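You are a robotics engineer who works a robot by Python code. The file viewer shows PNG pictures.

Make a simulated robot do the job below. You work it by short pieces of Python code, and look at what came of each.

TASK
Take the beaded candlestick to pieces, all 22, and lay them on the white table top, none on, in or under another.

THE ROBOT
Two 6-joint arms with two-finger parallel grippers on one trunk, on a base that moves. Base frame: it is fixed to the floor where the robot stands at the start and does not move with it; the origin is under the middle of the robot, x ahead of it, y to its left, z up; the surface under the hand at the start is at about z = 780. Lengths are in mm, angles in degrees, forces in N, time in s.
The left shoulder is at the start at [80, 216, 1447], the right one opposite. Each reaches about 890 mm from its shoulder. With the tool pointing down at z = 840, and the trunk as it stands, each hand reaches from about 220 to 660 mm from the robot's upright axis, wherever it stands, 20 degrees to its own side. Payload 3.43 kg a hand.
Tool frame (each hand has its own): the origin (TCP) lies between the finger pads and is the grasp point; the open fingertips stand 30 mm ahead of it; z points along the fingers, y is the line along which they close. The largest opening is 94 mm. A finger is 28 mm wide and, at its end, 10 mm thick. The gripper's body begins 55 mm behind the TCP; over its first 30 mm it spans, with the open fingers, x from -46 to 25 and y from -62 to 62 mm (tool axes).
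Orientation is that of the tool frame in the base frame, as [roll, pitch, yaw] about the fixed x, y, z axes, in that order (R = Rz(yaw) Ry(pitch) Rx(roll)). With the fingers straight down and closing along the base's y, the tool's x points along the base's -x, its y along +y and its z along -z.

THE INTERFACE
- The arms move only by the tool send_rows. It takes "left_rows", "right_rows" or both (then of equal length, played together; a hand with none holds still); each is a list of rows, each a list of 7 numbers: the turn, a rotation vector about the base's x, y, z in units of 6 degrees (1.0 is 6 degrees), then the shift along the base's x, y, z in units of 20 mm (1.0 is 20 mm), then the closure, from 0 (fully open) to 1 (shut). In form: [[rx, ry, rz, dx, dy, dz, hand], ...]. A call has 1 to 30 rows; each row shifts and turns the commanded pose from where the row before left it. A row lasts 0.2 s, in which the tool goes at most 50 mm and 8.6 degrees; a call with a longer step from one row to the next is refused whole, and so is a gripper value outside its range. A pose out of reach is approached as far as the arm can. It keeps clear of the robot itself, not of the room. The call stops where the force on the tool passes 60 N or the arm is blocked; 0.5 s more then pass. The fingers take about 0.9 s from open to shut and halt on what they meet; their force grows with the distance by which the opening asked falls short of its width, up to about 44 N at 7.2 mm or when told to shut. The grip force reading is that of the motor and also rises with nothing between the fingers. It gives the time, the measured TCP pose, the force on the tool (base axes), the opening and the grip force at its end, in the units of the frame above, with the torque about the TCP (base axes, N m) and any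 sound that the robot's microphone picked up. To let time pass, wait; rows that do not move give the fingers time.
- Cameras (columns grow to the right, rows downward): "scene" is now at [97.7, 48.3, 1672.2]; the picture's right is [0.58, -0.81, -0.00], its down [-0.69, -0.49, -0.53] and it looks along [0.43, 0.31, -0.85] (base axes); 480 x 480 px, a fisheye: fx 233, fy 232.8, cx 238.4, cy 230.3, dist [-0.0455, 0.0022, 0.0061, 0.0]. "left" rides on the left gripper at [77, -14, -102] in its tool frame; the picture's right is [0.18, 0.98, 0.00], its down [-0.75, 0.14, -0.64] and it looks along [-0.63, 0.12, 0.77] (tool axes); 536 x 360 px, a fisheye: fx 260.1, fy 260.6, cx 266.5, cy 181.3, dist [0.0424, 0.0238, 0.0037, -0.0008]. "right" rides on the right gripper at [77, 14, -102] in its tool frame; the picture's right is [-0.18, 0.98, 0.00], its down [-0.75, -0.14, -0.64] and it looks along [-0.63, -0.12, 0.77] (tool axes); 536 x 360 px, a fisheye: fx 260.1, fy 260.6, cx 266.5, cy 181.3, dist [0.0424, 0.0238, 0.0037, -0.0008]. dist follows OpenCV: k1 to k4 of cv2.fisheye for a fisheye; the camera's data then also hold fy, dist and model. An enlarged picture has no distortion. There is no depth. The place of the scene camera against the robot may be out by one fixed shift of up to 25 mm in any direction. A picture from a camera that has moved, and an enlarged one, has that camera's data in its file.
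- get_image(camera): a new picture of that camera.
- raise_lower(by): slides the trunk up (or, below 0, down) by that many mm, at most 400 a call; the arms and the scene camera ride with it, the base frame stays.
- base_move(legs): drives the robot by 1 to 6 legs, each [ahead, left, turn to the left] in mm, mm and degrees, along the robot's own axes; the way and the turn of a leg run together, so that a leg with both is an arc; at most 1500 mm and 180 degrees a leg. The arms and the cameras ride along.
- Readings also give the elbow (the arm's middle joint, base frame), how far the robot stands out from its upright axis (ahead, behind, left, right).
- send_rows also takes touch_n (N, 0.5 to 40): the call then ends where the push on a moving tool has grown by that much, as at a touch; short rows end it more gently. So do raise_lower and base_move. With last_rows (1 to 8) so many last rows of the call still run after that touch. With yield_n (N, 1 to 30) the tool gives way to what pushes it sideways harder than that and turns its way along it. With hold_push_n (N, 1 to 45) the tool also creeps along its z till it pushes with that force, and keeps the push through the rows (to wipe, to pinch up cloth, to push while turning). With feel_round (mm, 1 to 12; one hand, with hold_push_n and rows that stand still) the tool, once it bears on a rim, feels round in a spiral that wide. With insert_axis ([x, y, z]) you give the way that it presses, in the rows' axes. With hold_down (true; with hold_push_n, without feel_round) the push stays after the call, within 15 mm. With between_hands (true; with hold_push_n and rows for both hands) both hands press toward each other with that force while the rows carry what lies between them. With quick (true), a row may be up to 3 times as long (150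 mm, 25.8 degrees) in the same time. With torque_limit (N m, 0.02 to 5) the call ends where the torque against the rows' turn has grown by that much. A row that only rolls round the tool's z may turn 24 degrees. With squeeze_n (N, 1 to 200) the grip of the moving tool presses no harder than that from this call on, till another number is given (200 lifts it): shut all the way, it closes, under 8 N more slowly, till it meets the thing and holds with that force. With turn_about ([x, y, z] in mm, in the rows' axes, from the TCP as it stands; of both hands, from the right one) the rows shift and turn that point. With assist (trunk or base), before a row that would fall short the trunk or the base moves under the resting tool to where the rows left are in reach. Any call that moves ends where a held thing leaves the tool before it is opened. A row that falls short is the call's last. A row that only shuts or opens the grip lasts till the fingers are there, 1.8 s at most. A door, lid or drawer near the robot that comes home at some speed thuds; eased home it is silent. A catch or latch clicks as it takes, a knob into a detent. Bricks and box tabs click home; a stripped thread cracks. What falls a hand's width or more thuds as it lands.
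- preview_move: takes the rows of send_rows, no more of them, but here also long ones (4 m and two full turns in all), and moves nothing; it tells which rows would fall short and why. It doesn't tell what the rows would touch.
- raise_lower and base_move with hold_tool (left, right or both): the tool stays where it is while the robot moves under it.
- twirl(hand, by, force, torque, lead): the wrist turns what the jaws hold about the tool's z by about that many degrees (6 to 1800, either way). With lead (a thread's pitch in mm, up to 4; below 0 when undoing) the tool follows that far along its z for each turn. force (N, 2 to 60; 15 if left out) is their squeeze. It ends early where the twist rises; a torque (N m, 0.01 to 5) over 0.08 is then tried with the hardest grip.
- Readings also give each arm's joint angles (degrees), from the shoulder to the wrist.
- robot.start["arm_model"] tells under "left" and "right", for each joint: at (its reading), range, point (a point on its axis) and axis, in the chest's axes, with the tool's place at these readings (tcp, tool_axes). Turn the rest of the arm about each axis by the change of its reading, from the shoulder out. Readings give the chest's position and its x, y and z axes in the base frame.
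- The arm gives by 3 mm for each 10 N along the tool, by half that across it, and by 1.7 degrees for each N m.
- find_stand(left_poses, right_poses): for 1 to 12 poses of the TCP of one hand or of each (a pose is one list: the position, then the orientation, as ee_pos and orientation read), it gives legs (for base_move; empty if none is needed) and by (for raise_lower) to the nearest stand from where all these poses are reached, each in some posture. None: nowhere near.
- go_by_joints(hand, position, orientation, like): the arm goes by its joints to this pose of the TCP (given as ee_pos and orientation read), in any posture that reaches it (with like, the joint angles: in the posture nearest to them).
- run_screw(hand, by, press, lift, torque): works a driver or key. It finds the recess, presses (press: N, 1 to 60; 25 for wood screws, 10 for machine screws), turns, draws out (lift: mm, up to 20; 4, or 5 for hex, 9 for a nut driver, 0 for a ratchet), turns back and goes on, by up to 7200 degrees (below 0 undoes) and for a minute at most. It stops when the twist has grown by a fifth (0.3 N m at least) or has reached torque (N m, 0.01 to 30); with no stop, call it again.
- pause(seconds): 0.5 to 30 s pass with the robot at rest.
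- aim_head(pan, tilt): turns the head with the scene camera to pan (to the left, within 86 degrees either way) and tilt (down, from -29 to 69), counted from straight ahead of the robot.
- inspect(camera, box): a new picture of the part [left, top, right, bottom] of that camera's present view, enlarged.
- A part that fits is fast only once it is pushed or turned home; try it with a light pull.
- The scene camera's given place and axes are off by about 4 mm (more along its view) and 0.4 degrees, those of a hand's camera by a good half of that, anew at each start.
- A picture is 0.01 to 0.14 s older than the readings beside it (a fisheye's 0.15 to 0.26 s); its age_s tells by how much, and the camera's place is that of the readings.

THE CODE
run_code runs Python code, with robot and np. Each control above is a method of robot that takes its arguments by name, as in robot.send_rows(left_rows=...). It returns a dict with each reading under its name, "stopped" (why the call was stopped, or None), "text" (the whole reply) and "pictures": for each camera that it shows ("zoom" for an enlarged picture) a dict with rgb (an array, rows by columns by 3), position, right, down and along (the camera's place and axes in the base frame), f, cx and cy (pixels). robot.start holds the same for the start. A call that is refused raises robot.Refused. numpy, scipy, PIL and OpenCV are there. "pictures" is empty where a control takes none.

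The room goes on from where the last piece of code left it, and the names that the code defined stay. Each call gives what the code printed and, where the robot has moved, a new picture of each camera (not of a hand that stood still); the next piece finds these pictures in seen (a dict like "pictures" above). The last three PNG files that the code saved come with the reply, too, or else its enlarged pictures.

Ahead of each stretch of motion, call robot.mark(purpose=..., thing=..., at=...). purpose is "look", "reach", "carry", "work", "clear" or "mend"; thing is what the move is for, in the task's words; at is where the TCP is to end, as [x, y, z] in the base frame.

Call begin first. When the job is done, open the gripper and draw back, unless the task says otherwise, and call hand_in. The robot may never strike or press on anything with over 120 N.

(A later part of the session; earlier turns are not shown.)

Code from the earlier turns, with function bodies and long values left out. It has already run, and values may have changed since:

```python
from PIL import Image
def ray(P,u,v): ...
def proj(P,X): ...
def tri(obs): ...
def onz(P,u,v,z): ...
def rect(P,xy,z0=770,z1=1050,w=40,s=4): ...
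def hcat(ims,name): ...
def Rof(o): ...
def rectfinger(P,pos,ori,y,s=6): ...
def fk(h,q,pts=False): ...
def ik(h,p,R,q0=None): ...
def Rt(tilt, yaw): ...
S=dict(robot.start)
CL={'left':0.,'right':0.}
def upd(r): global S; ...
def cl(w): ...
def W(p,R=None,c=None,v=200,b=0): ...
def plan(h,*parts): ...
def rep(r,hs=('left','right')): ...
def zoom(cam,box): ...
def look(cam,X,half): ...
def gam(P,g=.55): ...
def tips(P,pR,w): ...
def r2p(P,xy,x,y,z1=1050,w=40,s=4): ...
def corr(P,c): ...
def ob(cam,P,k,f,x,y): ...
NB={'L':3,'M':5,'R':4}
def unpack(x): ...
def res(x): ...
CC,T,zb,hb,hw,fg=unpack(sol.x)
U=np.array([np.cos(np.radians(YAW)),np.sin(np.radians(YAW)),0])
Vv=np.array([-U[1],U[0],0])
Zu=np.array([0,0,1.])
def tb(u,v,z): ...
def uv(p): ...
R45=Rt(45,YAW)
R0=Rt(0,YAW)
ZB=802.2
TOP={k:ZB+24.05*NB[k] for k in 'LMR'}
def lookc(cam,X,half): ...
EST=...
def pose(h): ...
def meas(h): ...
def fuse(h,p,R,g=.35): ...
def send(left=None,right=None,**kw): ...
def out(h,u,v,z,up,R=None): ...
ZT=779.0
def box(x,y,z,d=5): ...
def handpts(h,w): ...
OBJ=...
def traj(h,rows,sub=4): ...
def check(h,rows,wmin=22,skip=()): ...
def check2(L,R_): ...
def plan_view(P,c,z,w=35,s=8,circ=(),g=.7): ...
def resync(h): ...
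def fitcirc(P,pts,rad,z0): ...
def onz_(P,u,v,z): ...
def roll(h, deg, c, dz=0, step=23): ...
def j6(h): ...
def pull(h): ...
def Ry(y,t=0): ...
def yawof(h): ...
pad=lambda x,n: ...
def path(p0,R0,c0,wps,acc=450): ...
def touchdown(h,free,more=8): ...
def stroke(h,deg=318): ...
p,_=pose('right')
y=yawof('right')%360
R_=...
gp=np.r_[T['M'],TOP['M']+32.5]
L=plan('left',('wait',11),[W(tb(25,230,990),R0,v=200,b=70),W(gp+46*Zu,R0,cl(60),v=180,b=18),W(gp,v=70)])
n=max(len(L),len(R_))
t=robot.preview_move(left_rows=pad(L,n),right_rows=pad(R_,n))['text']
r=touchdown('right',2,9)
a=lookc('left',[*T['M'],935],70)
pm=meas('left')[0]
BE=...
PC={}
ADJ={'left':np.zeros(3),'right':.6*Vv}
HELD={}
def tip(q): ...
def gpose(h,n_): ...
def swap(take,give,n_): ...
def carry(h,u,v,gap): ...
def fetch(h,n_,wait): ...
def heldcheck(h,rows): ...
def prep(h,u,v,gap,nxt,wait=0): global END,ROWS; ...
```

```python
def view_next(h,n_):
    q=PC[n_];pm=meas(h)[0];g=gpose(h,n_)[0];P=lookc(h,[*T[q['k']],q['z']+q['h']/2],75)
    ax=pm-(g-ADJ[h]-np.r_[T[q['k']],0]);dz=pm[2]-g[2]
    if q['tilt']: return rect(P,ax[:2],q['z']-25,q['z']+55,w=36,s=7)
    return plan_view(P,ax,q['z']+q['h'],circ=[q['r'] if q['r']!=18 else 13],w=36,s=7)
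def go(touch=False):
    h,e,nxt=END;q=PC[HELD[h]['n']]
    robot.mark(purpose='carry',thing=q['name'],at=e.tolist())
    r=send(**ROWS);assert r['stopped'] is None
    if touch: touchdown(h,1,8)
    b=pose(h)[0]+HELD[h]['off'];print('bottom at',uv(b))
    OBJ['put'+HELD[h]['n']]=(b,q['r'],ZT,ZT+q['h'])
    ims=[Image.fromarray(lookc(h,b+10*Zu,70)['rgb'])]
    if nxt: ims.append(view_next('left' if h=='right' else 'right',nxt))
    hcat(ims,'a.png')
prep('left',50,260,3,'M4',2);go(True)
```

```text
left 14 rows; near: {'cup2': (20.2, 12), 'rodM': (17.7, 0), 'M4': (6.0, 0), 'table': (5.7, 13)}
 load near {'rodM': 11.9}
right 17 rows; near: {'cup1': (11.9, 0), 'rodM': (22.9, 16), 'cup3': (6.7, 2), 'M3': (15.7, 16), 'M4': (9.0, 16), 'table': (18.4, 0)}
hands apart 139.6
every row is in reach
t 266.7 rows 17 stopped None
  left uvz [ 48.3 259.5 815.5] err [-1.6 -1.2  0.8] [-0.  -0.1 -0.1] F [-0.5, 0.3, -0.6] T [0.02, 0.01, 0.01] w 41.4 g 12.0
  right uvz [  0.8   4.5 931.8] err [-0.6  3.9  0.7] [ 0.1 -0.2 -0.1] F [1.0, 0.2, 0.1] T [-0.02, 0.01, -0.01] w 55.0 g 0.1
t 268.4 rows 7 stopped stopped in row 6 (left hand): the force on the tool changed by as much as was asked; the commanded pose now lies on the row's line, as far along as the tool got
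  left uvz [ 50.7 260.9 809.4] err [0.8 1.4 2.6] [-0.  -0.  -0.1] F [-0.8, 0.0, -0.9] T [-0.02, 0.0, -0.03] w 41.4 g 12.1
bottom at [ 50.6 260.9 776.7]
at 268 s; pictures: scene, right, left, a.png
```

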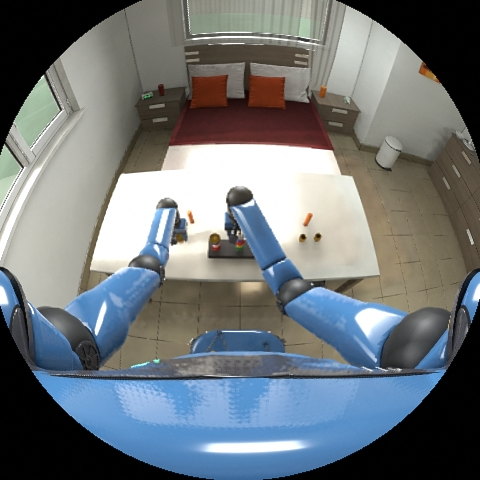

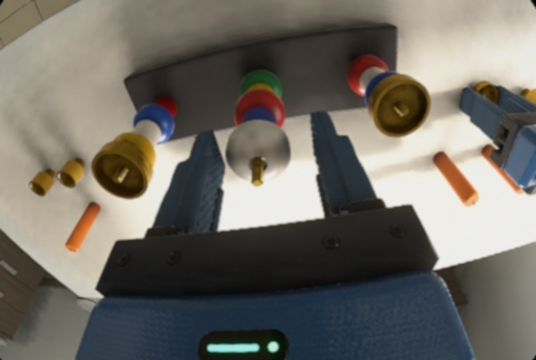

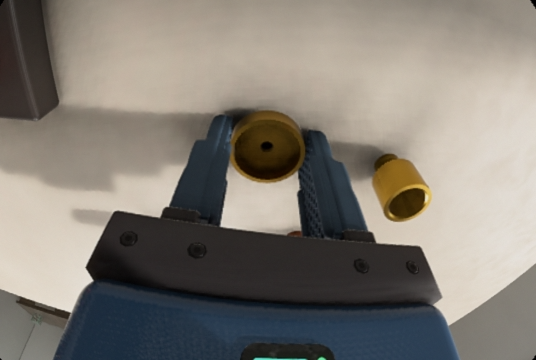

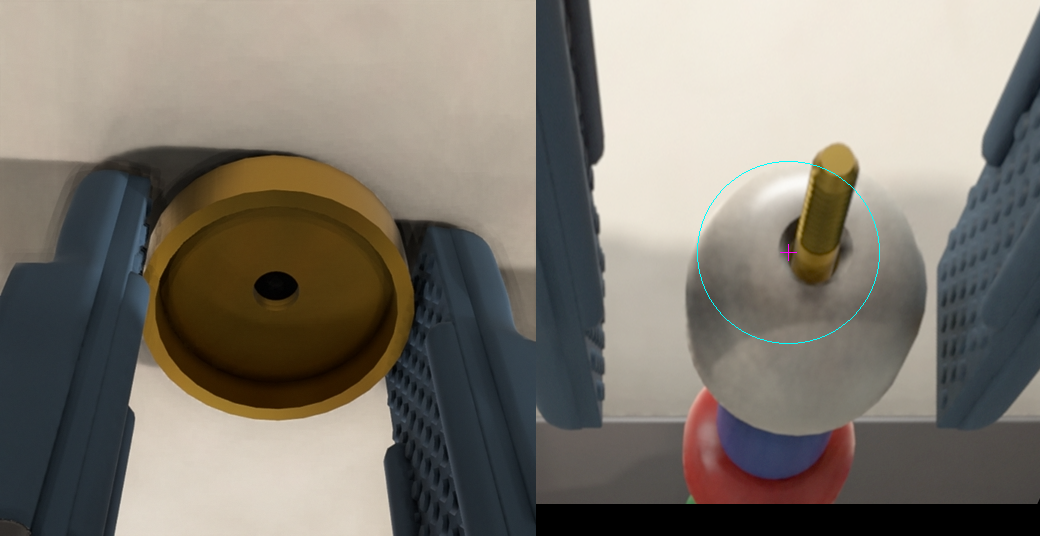

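```python
ZT=777.8
def swap(take,give,n_,fix=None):
    q=PC[n_];g=gpose(take,n_)[0];pm=meas(take)[0];est=.75*pm+.25*pose(take)[0];EST[take]=(est,pose(take)[1])
    d=g-est if fix is None else np.array(fix[0]*U+fix[1]*Vv+fix[2]*Zu)
    if np.linalg.norm(d)<1: d=0*d
    a={take:[[0,0,0,*map(float,d/20),CL[take] if np.linalg.norm(d)>2.5 else 1],[0,0,0,0,0,0,1]]}
    if give: a[give]=[[0,0,0,0,0,0,CL[give]],[0,0,0,0,0,0,cl(S[give+'_gripper_width']+15)]]
    robot.mark(purpose='reach',thing=q['name'],at=(est+d).tolist())
    r=send(**a,squeeze_n=12)
    w=S[take+'_gripper_width'];assert abs(w-2*q['r'])<4.5,('width',w)
    p,R=pose(take);HELD[take]=dict(n=n_,off=np.r_[T[q['k']],q['z']]-p);OBJ.pop(n_)
swap('right','left','M4')
prep('right',50,-198,3,'Lp',0)
```

```text
t 270.6 rows 2 stopped None
  left uvz [ 50.6 260.7 809.3] err [ 0.  -0.3 -0.1] [-0. -0. -0.] F [0.9, 0.0, -0.1] T [-0.02, -0.02, 0.02] w 56.7 g 0.0
  right uvz [ -0.8   0.7 929.9] err [-0.8 -0.2 -1.2] [-0.  -0.2 -0.1] F [1.0, -0.2, 1.6] T [-0.01, -0.05, -0.01] w 35.6 g 12.3
right 15 rows; near: {'rodM': (13.2, 1), 'cup3': (15.8, 13), 'M3': (7.5, 0), 'Rp': (23.8, 13), 'table': (5.2, 14)}
 load near {'rodM': 4.6}
left 11 rows; near: {'rodL': (22.9, 6), 'cup2': (12.0, 0), 'L2': (12.9, 10), 'Lp': (9.6, 10), 'putMp': (7.2, 0), 'table': (3.7, 0)}
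hands apart 103.1
every row is in reach
at 271 s; pictures: scene, right, left
```

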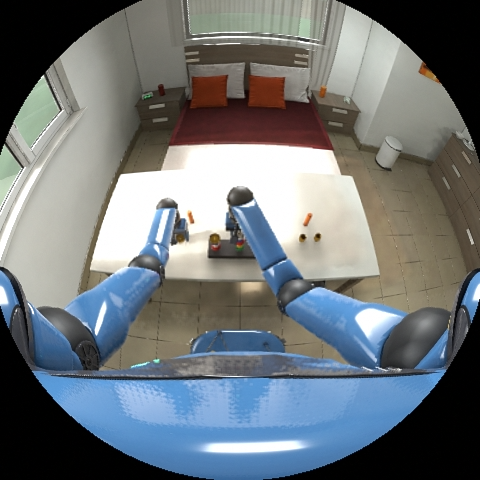

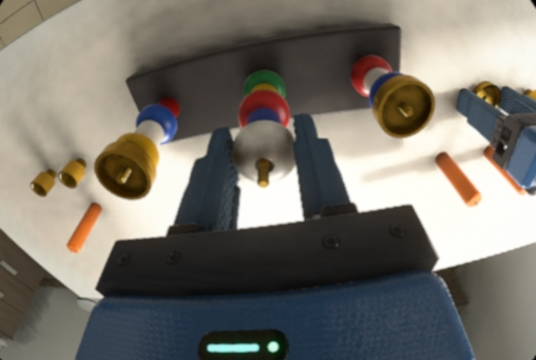

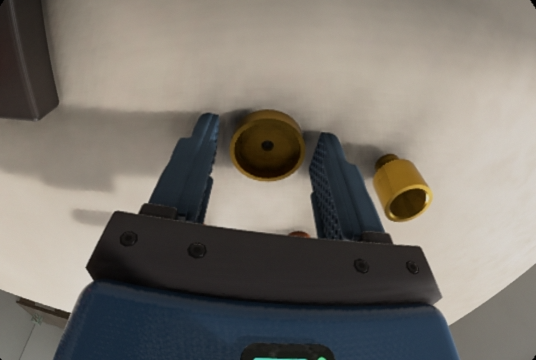

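```python
def carry(h,u,v,gap):
    H=HELD[h];q=PC[H['n']];p,R=pose(h);up=TOP[q['k']]+18-q['z']+16+14
    e=tb(u,v,ZT+gap)-H['off'];top=p+up*Zu;wp=[W(top,v=85,b=14)]
    m=tb(u*.5,np.sign(v)*175,0)-H['off'];m[2]=top[2]-(0 if q['k']=='M' else 10)
    wp+=[W(m,v=230,b=45),W(e+60*Zu,v=230,b=32),W(e+7*Zu,v=130),W(e,v=35)]
    return plan(h,wp),e
prep('right',50,-198,3,'Lp',3);go(True)
```

```text
right 16 rows; near: {'rodM': (13.2, 1), 'cup3': (15.8, 14), 'M3': (7.4, 0), 'Rp': (23.8, 14), 'table': (5.2, 15)}
 load near {'rodM': 19.0}
left 14 rows; near: {'rodL': (22.9, 9), 'cup2': (11.9, 0), 'L2': (12.9, 13), 'Lp': (9.6, 13), 'putMp': (7.2, 3), 'table': (1.4, 0)}
hands apart 140.6
every row is in reach
t 274.1 rows 16 stopped None
  left uvz [ -2.8  95.6 908.2] err [-2.6 -0.8  1.1] [ 0.  -0.1 -0. ] F [-0.2, -0.7, -1.2] T [0.01, -0.01, -0.01] w 60.8 g 0.1
  right uvz [  50.  -197.8  817. ] err [ 0.4 -0.3  3.9] [-0.  -0.1 -0. ] F [0.3, -0.6, 0.0] T [-0.02, 0.02, 0.0] w 35.6 g 11.7
t 275.8 rows 7 stopped stopped in row 6 (right hand): the force on the tool changed by as much as was asked; the commanded pose now lies on the row's line, as far along as the tool got
  right uvz [  50.4 -196.1  809. ] err [0.1 1.5 2.7] [0.  0.1 0.1] F [0.3, -0.5, 0.7] T [0.01, 0.05, 0.04] w 35.6 g 11.9
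bottom at [  50.6 -196.8  776.7]
at 276 s; pictures: scene, right, left, a.png
```

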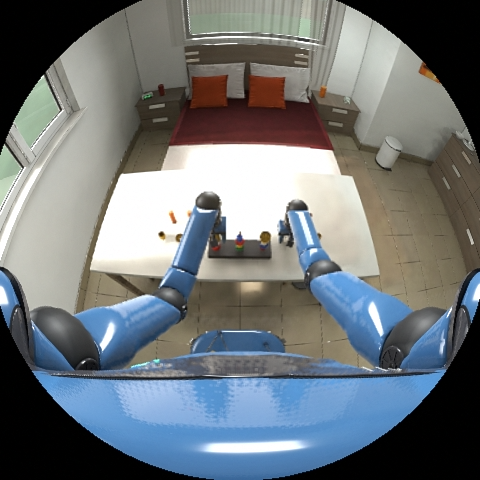

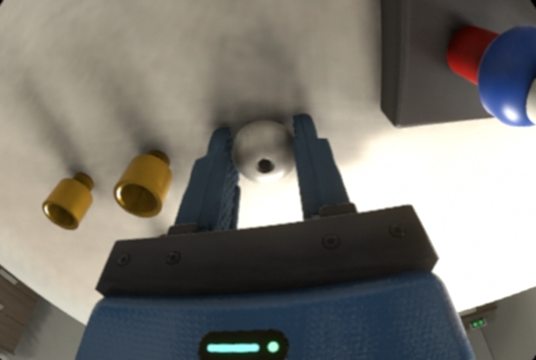

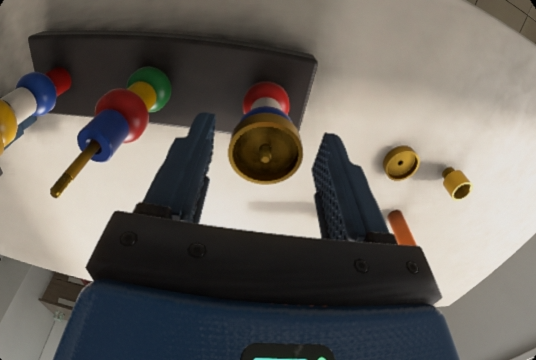

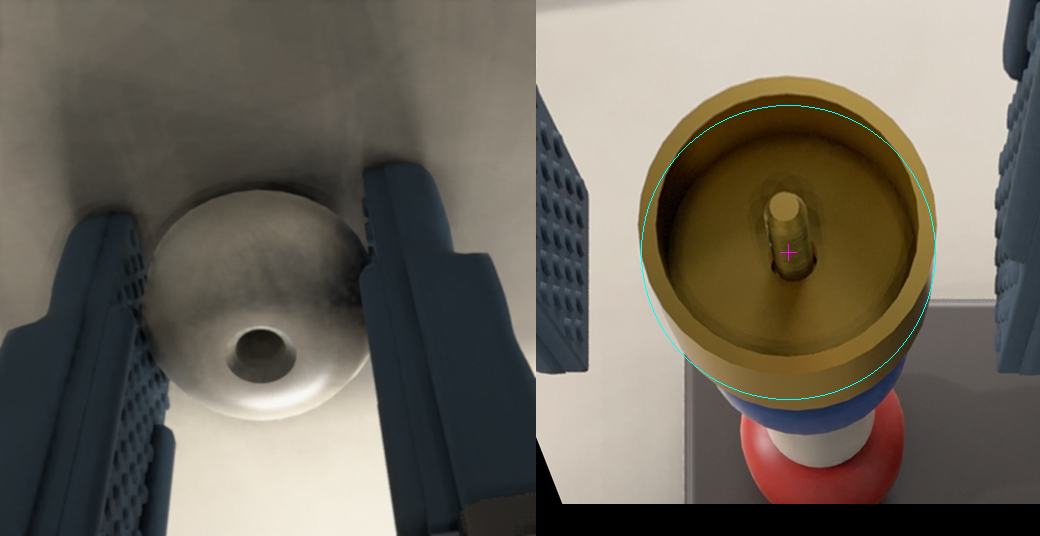

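```python
ZT=778.3
def tip(q): return 4.5 if q['r']<12 else 3.6
def safe():
    return True
swap('left','right','Lp',fix=(3,0,0))
prep('left',50,186,3,'Rp',1);go(True)
```

```text
t 278.1 rows 2 stopped None
  left uvz [ -0.   95.6 907. ] err [-0.6 -0.2 -1.2] [ 0.  -0.1 -0. ] F [-0.3, 0.3, -0.2] T [-0.01, 0.03, -0.01] w 41.5 g 12.4
  right uvz [  50.5 -196.2  809. ] err [0.2 0.  0. ] [ 0.   0.  -0.1] F [0.8, 0.6, 0.9] T [0.02, 0.01, 0.0] w 50.1 g 0.0
left 11 rows; near: {'rodL': (17.7, 0), 'L2': (6.4, 0), 'putMp': (21.1, 10), 'table': (6.4, 10), 'base': (13.4, 10)}
 load near {'rodL': 11.7}
right 11 rows; near: {'rodR': (23.6, 6), 'cup3': (9.5, 0), 'R3': (12.5, 10), 'Rp': (9.0, 10), 'putM4': (6.5, 0), 'table': (0.7, 0), 'base': (16.1, 0)}
hands apart 161.0
every row is in reach
t 280.8 rows 11 stopped None
  left uvz [ 49.1 187.  815.2] err [-1.6  0.4  0.5] [ 0.  -0.  -0.1] F [0.0, 0.5, 0.0] T [0.0, -0.01, 0.02] w 41.5 g 12.8
  right uvz [ -0.3 -96.4 932.4] err [ 0.2 -1.6  0.4] [-0.2  0.   0. ] F [0.8, 1.0, -0.5] T [0.02, 0.01, 0.0] w 61.2 g 0.0
t 282.6 rows 7 stopped stopped in row 7 (left hand): the force on the tool changed by as much as was asked; the commanded pose now lies on the row's line, as far along as the tool got
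  left uvz [ 51.  185.6 809.4] err [ 1.3 -0.4  2.7] [ 0. -0.  0.] F [0.4, -0.3, 0.1] T [-0.05, 0.0, 0.0] w 41.5 g 12.8
bottom at [ 50.6 185.5 776. ]
at 283 s; pictures: scene, right, left, a.png
```

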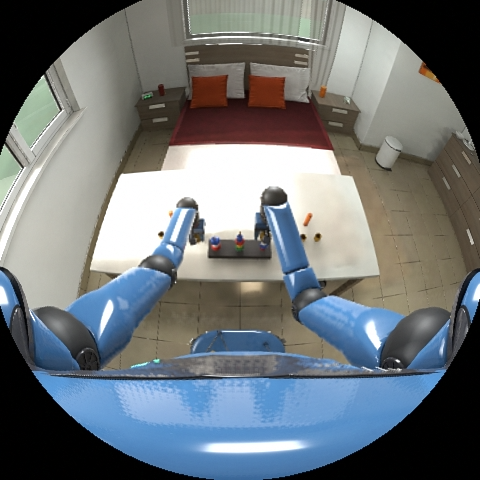

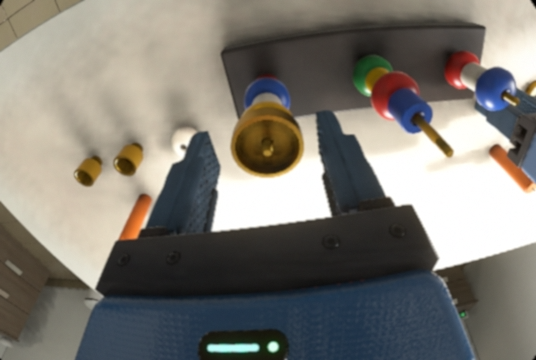

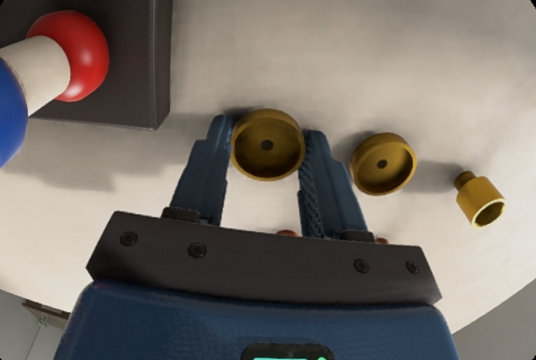

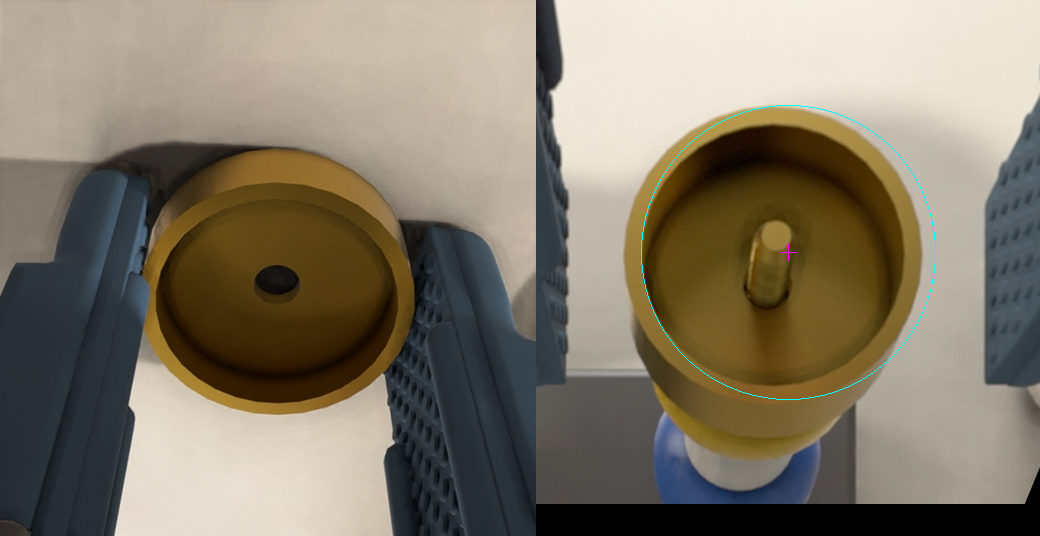

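```python
bx=[200,80,340,220];A0=zoom('left',bx)
swap('right','left','Rp')
A1=zoom('left',bx);hcat([Image.fromarray(A0['rgb']),Image.fromarray(A1['rgb'])],'b.png')
prep('right',-10,-335,2,'M3',4);go(True)
```

```text
t 284.6 rows 2 stopped None
  left uvz [ 51.  185.7 809.2] err [-0.1  0.1 -0.2] [-0.  -0.  -0.1] F [-0.1, -0.1, 0.7] T [0.0, 0.06, 0.0] w 57.1 g 0.0
  right uvz [ -0.6 -94.7 934.2] err [-0.6 -0.1  2.2] [-0.1  0.   0. ] F [1.0, -0.2, 0.8] T [-0.01, 0.02, 0.03] w 41.4 g 12.0
right 13 rows; near: {'rodR': (17.2, 0), 'R3': (7.3, 0), 'table': (6.3, 12)}
 load near {'rodR': 13.0}
left 20 rows; near: {'rodM': (17.0, 19), 'L2': (20.3, 4), 'M2': (5.5, 19), 'M3': (9.6, 19), 'putMp': (14.0, 0), 'putLp': (7.2, 4), 'table': (1.0, 0), 'base': (3.9, 0)}
hands apart 160.4
every row is in reach
t 288.9 rows 20 stopped None
  left uvz [ -0.5   3.4 908.4] err [-1.6  3.  -0.5] [0.  0.2 0.2] F [0.7, 0.7, 0.0] T [0.0, 0.02, 0.0] w 41.9 g 0.1
  right uvz [ -10.5 -335.9  817.6] err [ 0.3 -1.6  2.9] [-0.1  0.   0. ] F [0.6, -0.5, -0.5] T [0.01, 0.01, -0.01] w 41.7 g 12.7
t 290.3 rows 7 stopped stopped in row 5 (right hand): the force on the tool changed by as much as was asked; the commanded pose now lies on the row's line, as far along as the tool got
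  right uvz [ -11.5 -334.6  811.6] err [-1.2 -0.1  4.1] [-0.1  0.   0. ] F [-0.4, 0.1, -0.2] T [0.01, -0.01, 0.01] w 41.7 g 13.2
bottom at [ -11.3 -335.3  777.2]
at 290 s; pictures: scene, right, left, b.png, a.png
```

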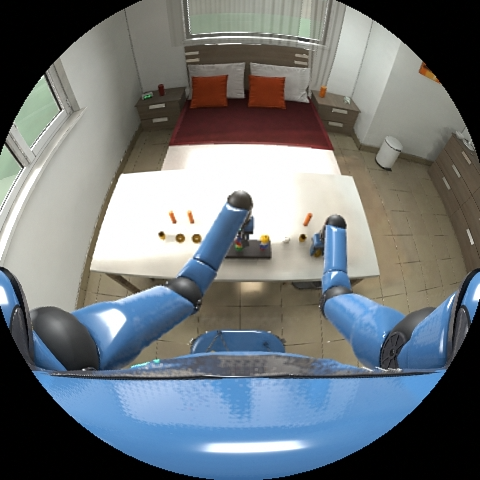

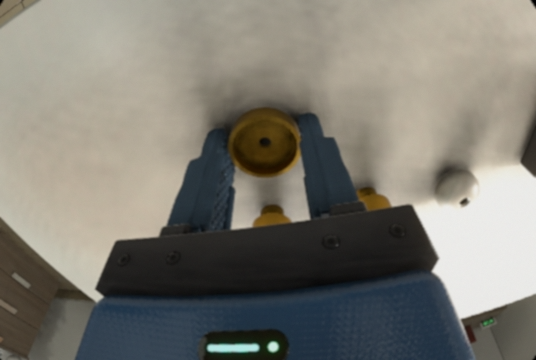

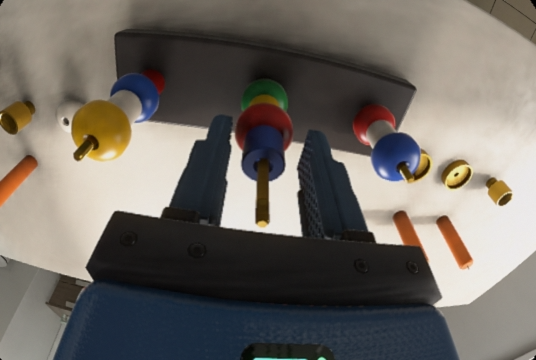

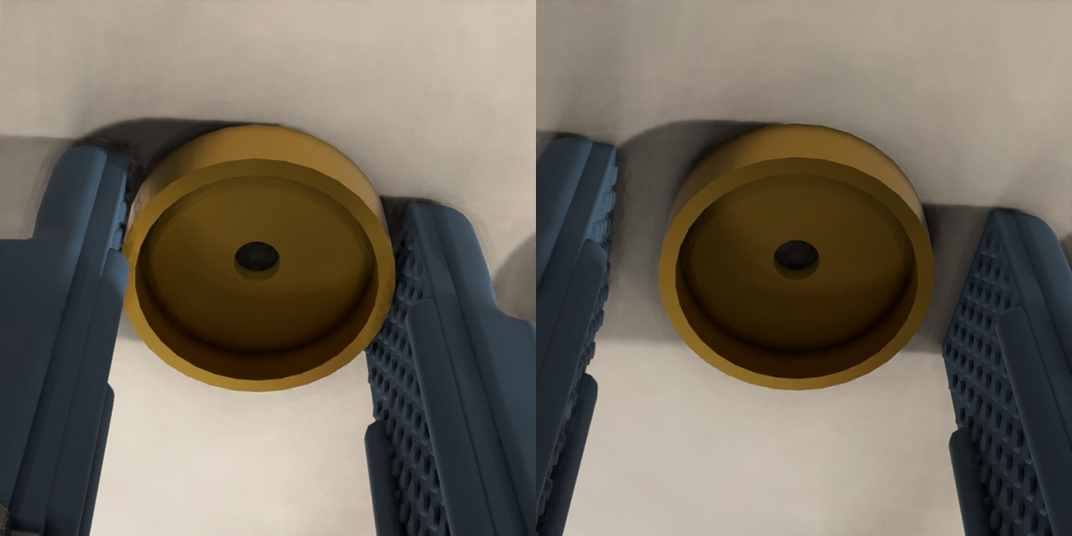

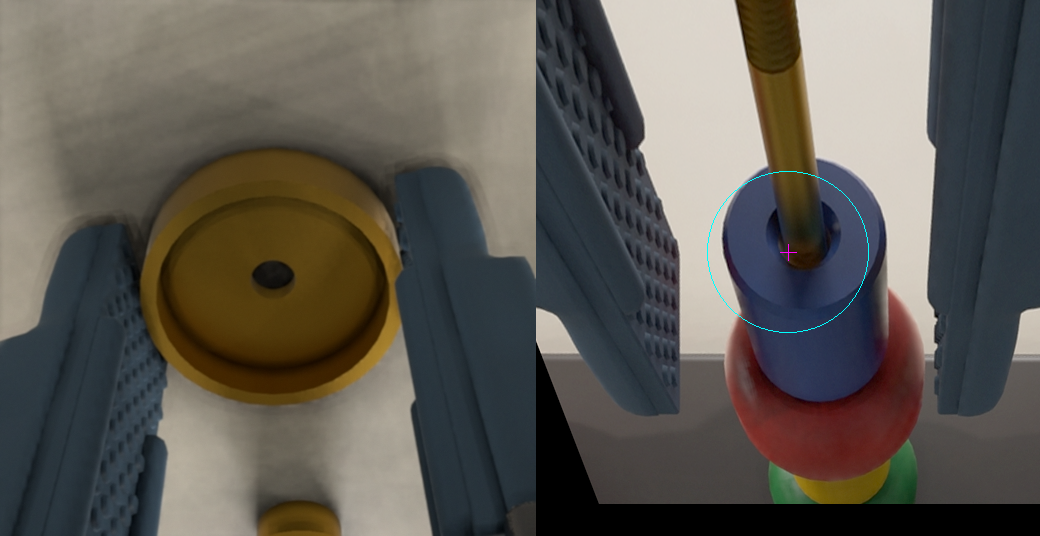

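```python
swap('left','right','M3',fix=(1.5,-2.4,0))
prep('left',-10,335,2,'R3',6);go(True)
```

```text
t 292.4 rows 2 stopped None
  left uvz [  1.    0.1 909.4] err [-0.2 -0.4  1.1] [0.1 0.2 0.1] F [-0.5, 0.6, -0.4] T [0.01, 0.01, 0.01] w 22.6 g 7.0
  right uvz [ -11.6 -334.6  811.8] err [-0.1  0.   0.2] [-0. -0. -0.] F [-0.5, -0.3, 0.7] T [0.01, -0.01, 0.03] w 56.6 g 0.1
left 19 rows; near: {'rodM': (7.1, 0), 'M2': (6.8, 0), 'table': (6.3, 18)}
 load near {'rodM': 12.6}
right 19 rows; near: {'rodR': (22.9, 18), 'R2': (15.9, 18), 'R3': (9.0, 18), 'putRp': (6.8, 0), 'table': (3.2, 0)}
hands apart 1000000000.0
every row is in reach
t 296.8 rows 19 stopped None
  left uvz [ -7.9 332.6 816.9] err [ 1.7 -2.2  2.2] [0.1 0.1 0.1] F [0.2, -0.1, -0.2] T [0.0, 0.0, 0.01] w 22.6 g 7.3
  right uvz [  1.5 -94.  908.1] err [1.1 1.3 0.1] [ 0.  -0.4 -0.2] F [-0.4, 0.0, -0.3] T [0.02, 0.01, 0.04] w 54.6 g 0.2
t 298.5 rows 7 stopped stopped in row 6 (left hand): the force on the tool changed by as much as was asked; the commanded pose now lies on the row's line, as far along as the tool got
  left uvz [ -8.  335.3 810.6] err [0.1 1.1 3.4] [-0.   0.   0.1] F [-0.3, 0.2, 1.4] T [0.0, -0.03, 0.01] w 22.6 g 7.7
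bottom at [ -9.2 335.  776.2]
at 298 s; pictures: scene, right, left, a.png
```

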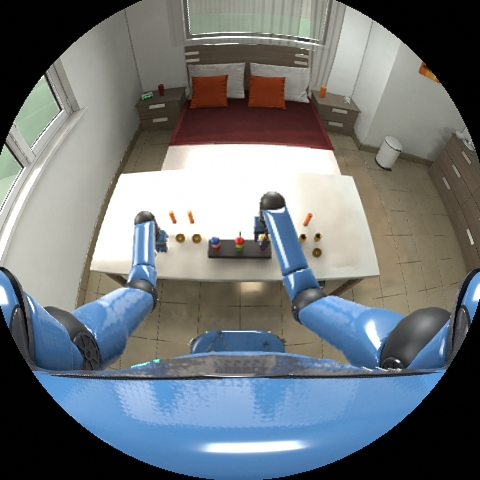

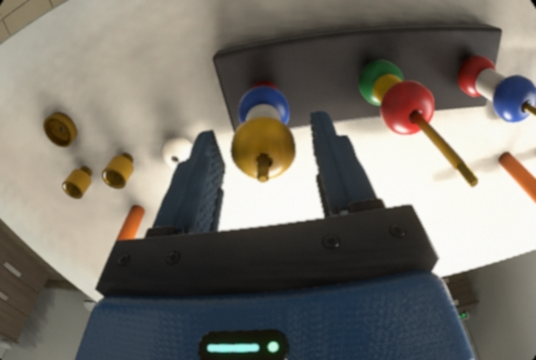

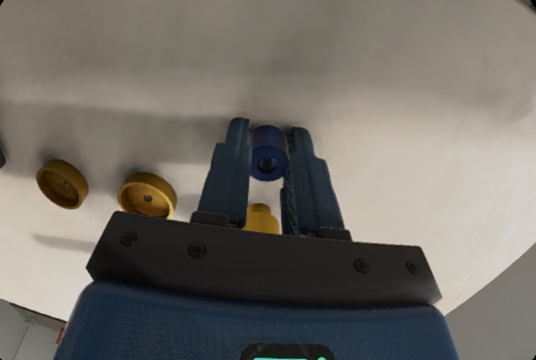

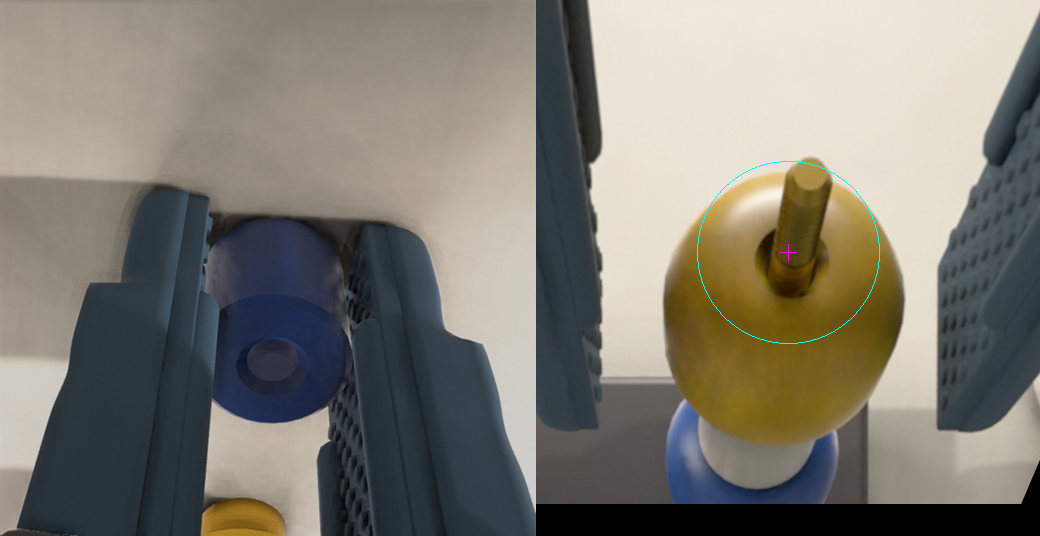

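```python
GAP=1.
swap('right','left','R3')
prep('right',-10,-262,GAP,'L2',0);go(True)
```

```text
t 299.7 rows 2 stopped None
  left uvz [ -7.7 335.5 810.6] err [0.2 0.3 0. ] [-0.  0. -0.] F [-0.3, 1.1, 0.6] T [0.04, 0.0, -0.02] w 37.2 g 0.1
  right uvz [  0.9 -94.4 908.4] err [0.6 0.7 0.4] [ 0.1 -0.1 -0.1] F [0.0, 0.2, -0.7] T [-0.02, 0.01, 0.01] w 42.6 g 0.2
Traceback (most recent call last):
  File "code49", line 2, in <module>
    swap('right','left','R3')
    ~~~~^^^^^^^^^^^^^^^^^^^^^
  File "code44", line 10, in swap
    w=S[take+'_gripper_width'];assert abs(w-2*q['r'])<4.5,('width',w)
                                      ^^^^^^^^^^^^^^^^^^^
AssertionError: ('width', 42.6)
at 300 s; pictures: scene, right, left
```

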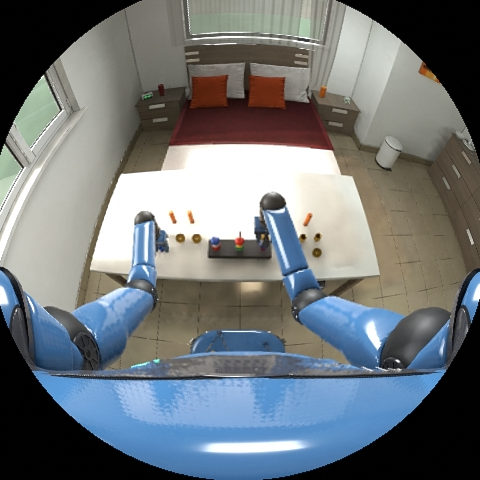

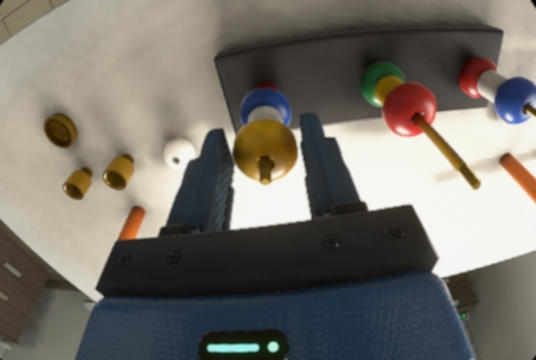

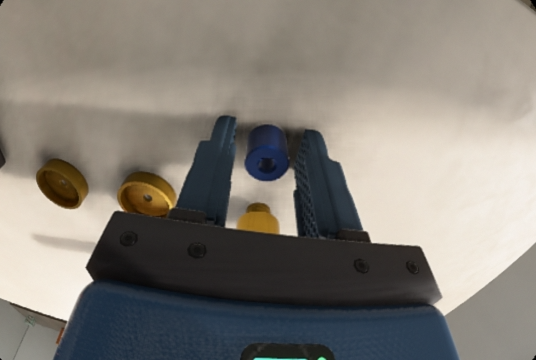

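```python
r=upd(robot.get_image(camera='right'));print(r['time_s'],S['right_gripper_width'],S['right_gripper_force'])
def settle(h):
    for i in range(3):
        if S[h+'_gripper_force']>5: return
        send(**{h:[[0,0,0,0,0,0,1]]*2})
def took(take,n_):
    q=PC[n_];settle(take);w=S[take+'_gripper_width'];assert abs(w-2*q['r'])<4.5,('width',w)
    p,R=pose(take);HELD[take]=dict(n=n_,off=np.r_[T[q['k']],q['z']]-p);OBJ.pop(n_)
def swap(take,give,n_,fix=None):
    q=PC[n_];g=gpose(take,n_)[0];pm=meas(take)[0];est=.75*pm+.25*pose(take)[0];EST[take]=(est,pose(take)[1])
    d=g-est if fix is None else np.array(fix[0]*U+fix[1]*Vv+fix[2]*Zu)
    if np.linalg.norm(d)<1.3: d=0*d
    a={take:([[0,0,0,*map(float,d/20),CL[take]]] if d.any() else [])+[[0,0,0,0,0,0,1]]}
    if give: a[give]=([[0,0,0,0,0,0,CL[give]]] if d.any() else [])+[[0,0,0,0,0,0,cl(S[give+'_gripper_width']+15)]]
    robot.mark(purpose='reach',thing=q['name'],at=(est+d).tolist())
    send(**a,squeeze_n=12);took(take,n_)
took('right','R3')
prep('right',-10,-262,GAP,'L2',0);go(True)
```

```text
Traceback (most recent call last):
  File "code50", line 1, in <module>
    r=upd(robot.get_image(camera='right'));print(r['time_s'],S['right_gripper_width'],S['right_gripper_force'])
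                                                 ~^^^^^^^^^^
KeyError: 'time_s'
at 300 s; pictures: none, as the robot has not moved
```

```python
def settle(h):
    for i in range(3):
        if S[h+'_gripper_force']>5: return
        send(**{h:[[0,0,0,0,0,0,1]]*2})
def took(take,n_):
    q=PC[n_];settle(take);w=S[take+'_gripper_width'];assert abs(w-2*q['r'])<4.5,('width',w)
    p,R=pose(take);HELD[take]=dict(n=n_,off=np.r_[T[q['k']],q['z']]-p);OBJ.pop(n_)
def swap(take,give,n_,fix=None):
    q=PC[n_];g=gpose(take,n_)[0];pm=meas(take)[0];est=.75*pm+.25*pose(take)[0];EST[take]=(est,pose(take)[1])
    d=g-est if fix is None else np.array(fix[0]*U+fix[1]*Vv+fix[2]*Zu)
    if np.linalg.norm(d)<1.3: d=0*d
    a={take:([[0,0,0,*map(float,d/20),CL[take]]] if d.any() else [])+[[0,0,0,0,0,0,1]]}
    if give: a[give]=([[0,0,0,0,0,0,CL[give]]] if d.any() else [])+[[0,0,0,0,0,0,cl(S[give+'_gripper_width']+15)]]
    robot.mark(purpose='reach',thing=q['name'],at=(est+d).tolist())
    send(**a,squeeze_n=12);took(take,n_)
took('right','R3')
prep('right',-10,-262,GAP,'L2',0);go(True)
```

```text
t 300.8 rows 2 stopped None
  right uvz [  0.6 -94.3 908.6] err [0.1 0.5 0.5] [ 0.1 -0.1 -0.1] F [0.2, 0.2, -0.2] T [-0.01, 0.02, 0.0] w 35.4 g 7.9
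  ! left_mean force: [-0.06, 0.63, 1.08]
  ! right_mean force: [0.07, -0.27, 0.18]
right 14 rows; near: {'rodR': (12.8, 0), 'R2': (8.3, 0), 'putRp': (22.2, 13), 'table': (4.9, 13)}
 load near {'rodR': 18.1}
left 13 rows; near: {'rodL': (23.5, 12), 'L1': (16.5, 12), 'L2': (9.6, 12), 'putM3': (6.9, 0), 'table': (4.7, 0)}
hands apart 205.4
every row is in reach
t 303.9 rows 14 stopped None
  left uvz [  1.2  94.5 883.5] err [ 1.5 -0.5 -0.4] [-0.1 -0.1  0.2] F [0.3, -0.5, 0.5] T [-0.02, -0.02, 0.01] w 54.8 g 0.0
  right uvz [  -9.2 -262.7  812.8] err [ 1.  -1.3 -0.4] [ 0.  -0.1 -0.1] F [0.1, 0.5, 0.0] T [-0.02, 0.0, -0.02] w 35.4 g 7.7
t 305.4 rows 7 stopped stopped in row 5 (right hand): the force on the tool changed by as much as was asked; the commanded pose now lies on the row's line, as far along as the tool got
  right uvz [  -9.1 -261.7  811.1] err [0.3 0.  6.2] [ 0.1  0.1 -0. ] F [0.0, -0.6, 1.1] T [0.03, 0.01, -0.01] w 35.4 g 7.4
bottom at [  -9.5 -262.7  777.2]
at 305 s; pictures: scene, right, left, a.png
```

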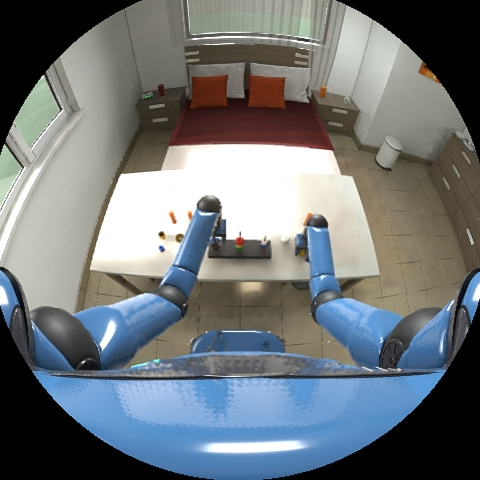

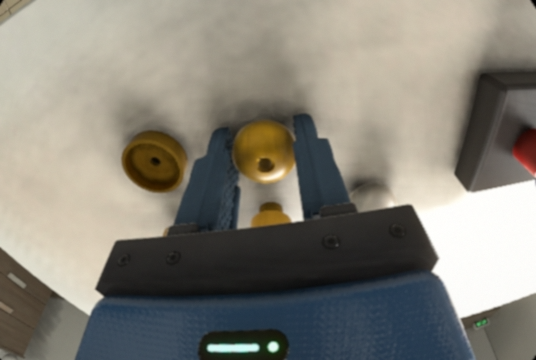

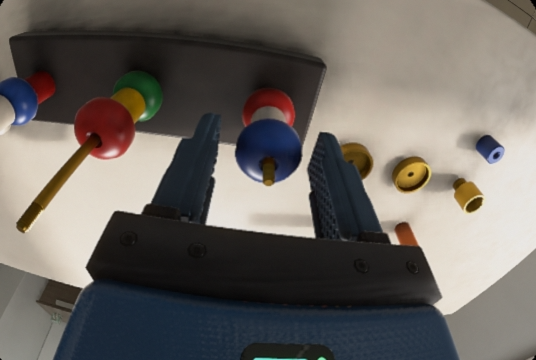

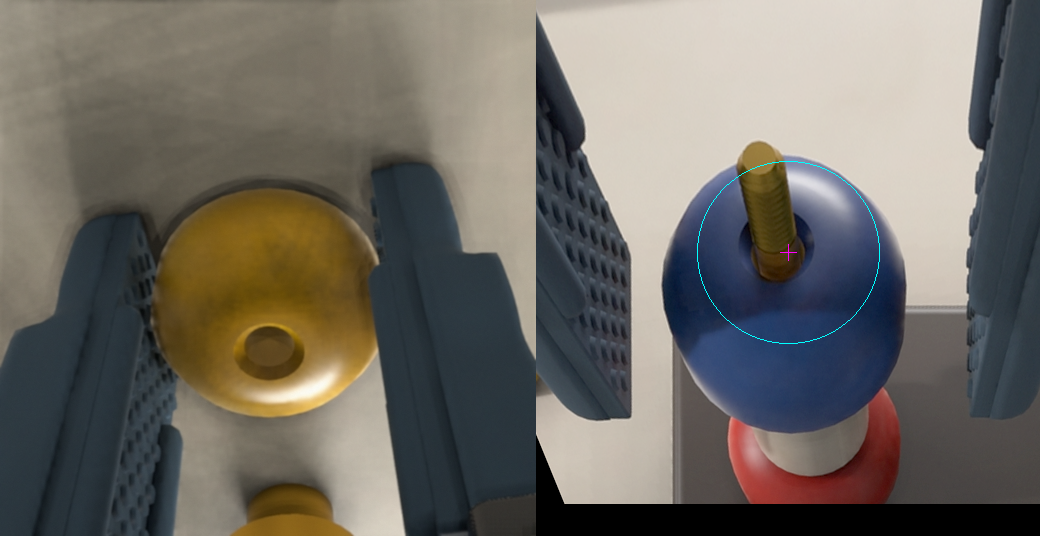

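```python
swap('left','right','L2',fix=(.5,1.5,0))
prep('left',-10,262,GAP,'R2',0);go(True)
```

```text
t 307.2 rows 2 stopped None
  left uvz [  2.5  97.1 884.9] err [0.7 1.2 1.3] [-0.1  0.   0.1] F [-0.8, -1.5, 0.8] T [0.0, -0.02, 0.02] w 35.4 g 7.7
  right uvz [  -9.  -261.8  811.1] err [0.2 0.  0. ] [ 0.  0. -0.] F [0.3, -0.3, 1.0] T [0.03, -0.04, 0.01] w 50.6 g 0.0
left 13 rows; near: {'rodL': (12.8, 0), 'L1': (8.2, 0), 'putM3': (20.0, 12), 'table': (4.7, 12)}
 load near {}
right 13 rows; near: {'rodR': (16.4, 12), 'R1': (5.2, 12), 'R2': (9.0, 12), 'putRp': (15.4, 0), 'putR3': (6.3, 1), 'table': (5.3, 0)}
hands apart 176.6
every row is in reach
t 310.7 rows 13 stopped None
  left uvz [ -9.7 261.2 812.9] err [-0.8 -2.2 -0.1] [-0.   0.   0.1] F [0.0, -0.1, 0.3] T [-0.02, -0.02, 0.02] w 35.4 g 7.6
  right uvz [ -1.9 -94.3 883.2] err [-2.  -0.2 -1.6] [-0.3 -0.   0.2] F [0.0, -0.6, -0.2] T [0.01, 0.02, 0.0] w 47.4 g 0.1
t 312.1 rows 7 stopped stopped in row 5 (left hand): the force on the tool changed by as much as was asked; the commanded pose now lies on the row's line, as far along as the tool got
  left uvz [ -9.  262.5 810.5] err [-0.3 -0.   5.7] [-0.   0.   0.1] F [-0.8, -0.5, -0.3] T [-0.02, -0.01, -0.03] w 35.4 g 7.3
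bottom at [-10.9 261.4 776.8]
at 312 s; pictures: scene, right, left, a.png
```

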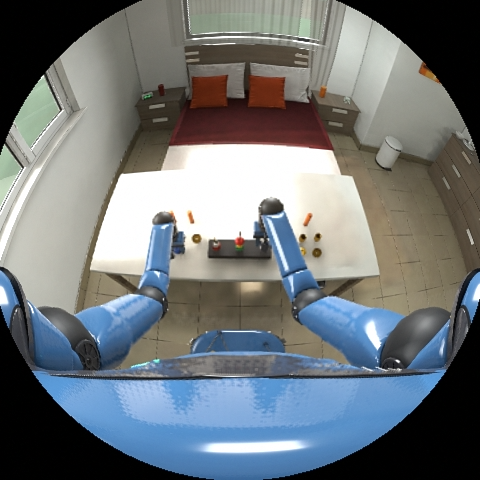

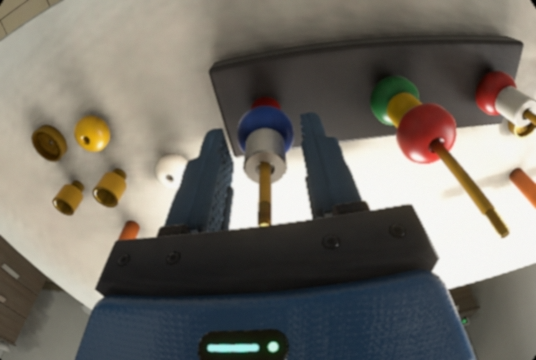

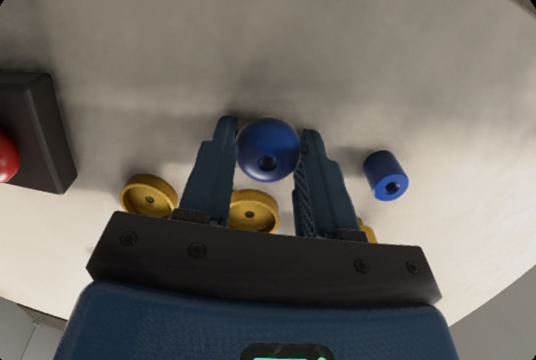

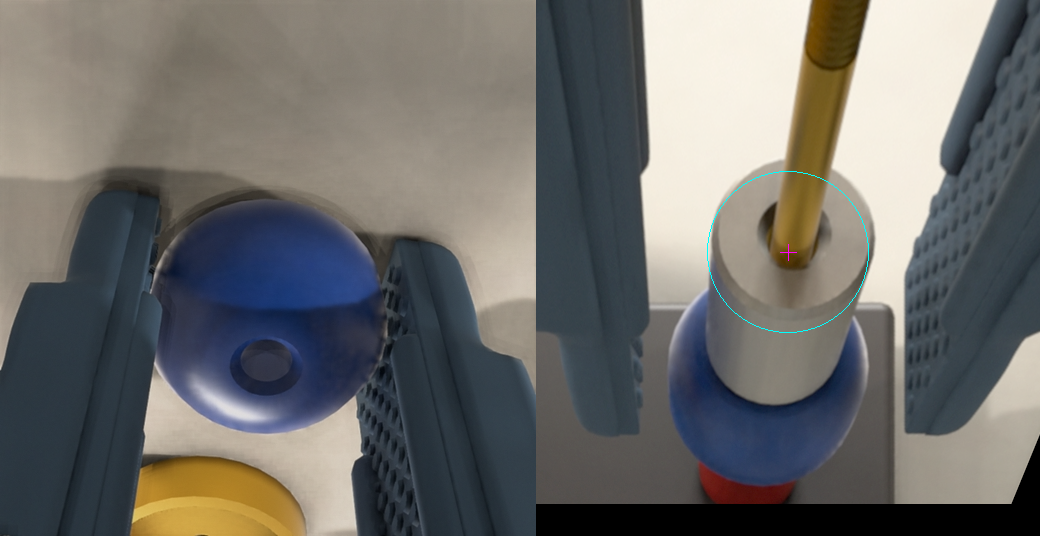

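```python
swap('right','left','R2')
prep('right',-10,-192,GAP,'L1',0);go(True)
```

```text
t 313.8 rows 2 stopped None
  left uvz [ -8.8 262.4 810.3] err [ 0.2  0.  -0.2] [-0. -0. -0.] F [-0.5, 0.0, 0.0] T [0.05, 0.04, 0.0] w 50.2 g 0.0
  right uvz [ -0.1 -95.4 884.9] err [ 0.1 -0.6  0.1] [-0.2  0.1  0.1] F [1.5, 0.3, -0.1] T [-0.05, 0.02, 0.01] w 22.5 g 7.3
right 14 rows; near: {'rodR': (6.8, 1), 'R1': (7.0, 0), 'putR3': (19.4, 13), 'table': (5.4, 13)}
 load near {'rodR': 14.3}
left 13 rows; near: {'rodL': (17.0, 12), 'L0': (5.5, 12), 'L1': (9.6, 12), 'putM3': (13.6, 0), 'putL2': (6.2, 0), 'table': (4.6, 0)}
hands apart 115.4
every row is in reach
t 317.1 rows 14 stopped None
  left uvz [  2.1  96.4 861.4] err [1.7 1.6 0.6] [ 0.  -0.1  0.2] F [0.1, 0.0, -0.6] T [0.0, 0.02, -0.01] w 42.2 g 0.0
  right uvz [ -11.9 -192.5  812.6] err [-1.5 -1.5 -1.2] [-0.2  0.1  0.1] F [0.5, 1.3, -0.9] T [-0.02, 0.01, -0.03] w 22.5 g 7.5
t 318.6 rows 7 stopped stopped in row 5 (right hand): the force on the tool changed by as much as was asked; the commanded pose now lies on the row's line, as far along as the tool got
  right uvz [ -10.7 -190.9  809.2] err [-0.3  0.9  4. ] [-0.   0.1  0.1] F [-0.2, -1.0, 0.2] T [0.02, -0.03, 0.0] w 22.5 g 6.9
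bottom at [ -10.7 -191.3  774.7]
at 319 s; pictures: scene, right, left, a.png
```

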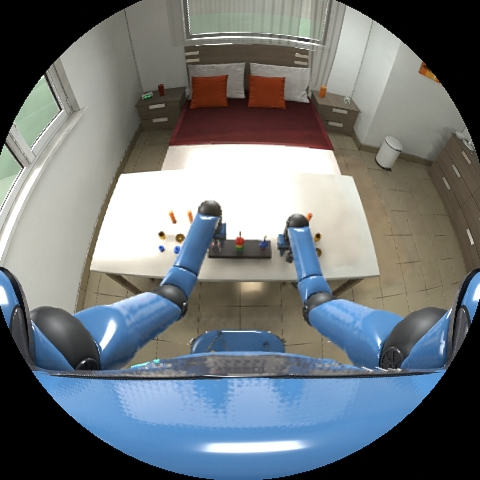

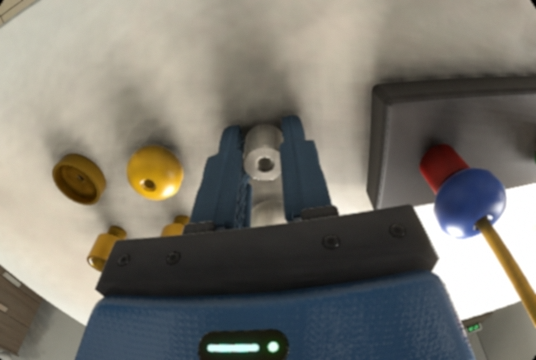

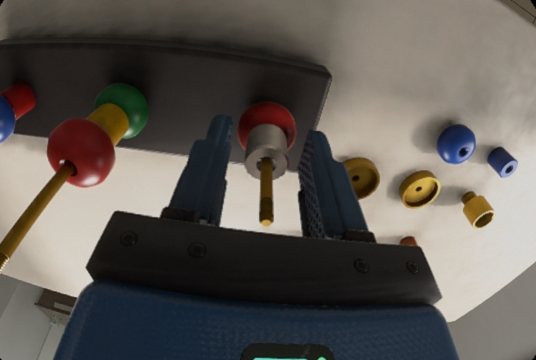

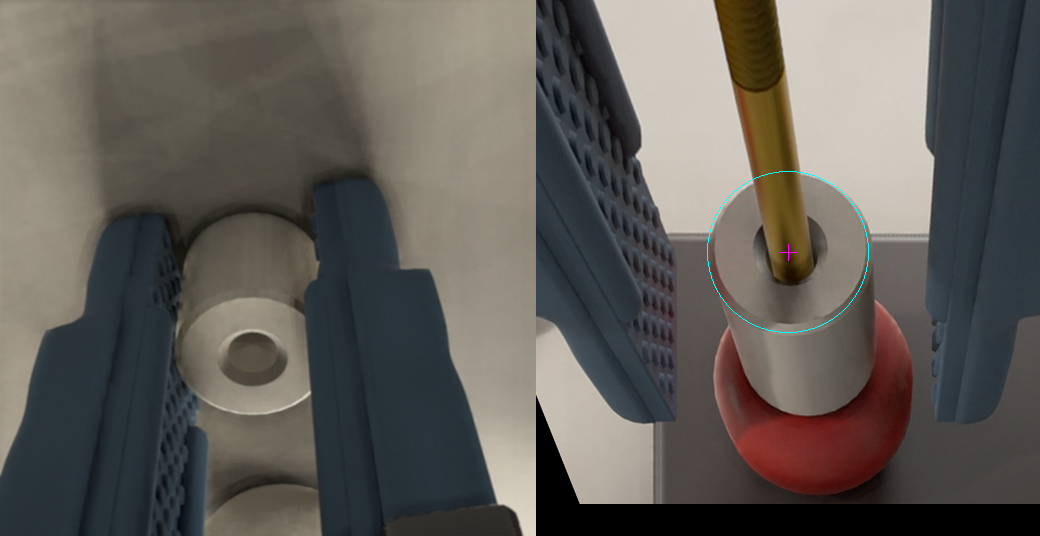

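```python
ADJ['left']=1.3*U+.7*Vv;ADJ['right']=.4*U+.5*Vv
swap('left','right','L1',fix=(0,0,0))
prep('left',-10,190,GAP,'R1',0)
print(uv(gpose('right','R1')[0]))
```

```text
t 320.6 rows 1 stopped None
  left uvz [  1.   96.  861.2] err [-0.3 -0.5  0.2] [ 0.  -0.1  0.1] F [-0.9, 0.0, 0.0] T [0.0, 0.0, -0.03] w 22.4 g 12.2
  right uvz [ -10.5 -191.2  809.2] err [ 0.3 -0.2  0. ] [-0.1 -0.1  0.2] F [-1.2, 0.1, 1.3] T [0.04, 0.01, 0.04] w 37.2 g 0.3
  ! left_mean force: [0.03, -0.25, 0.36]
  ! right_mean force: [-0.31, -0.27, 0.78]
left 14 rows; near: {'rodL': (6.6, 2), 'L0': (7.2, 0), 'putLp': (24.7, 13), 'putL2': (19.2, 13), 'table': (5.8, 13)}
 load near {'rodL': 11.4}
right 16 rows; near: {'rodR': (21.4, 15), 'R0': (15.9, 15), 'R1': (9.0, 14), 'putR3': (12.3, 0), 'putR2': (7.1, 0), 'table': (3.4, 0), 'base': (18.1, 0)}
hands apart 158.5
every row is in reach
[-10.9 -95.  861. ]
at 321 s; pictures: scene, right, left
```

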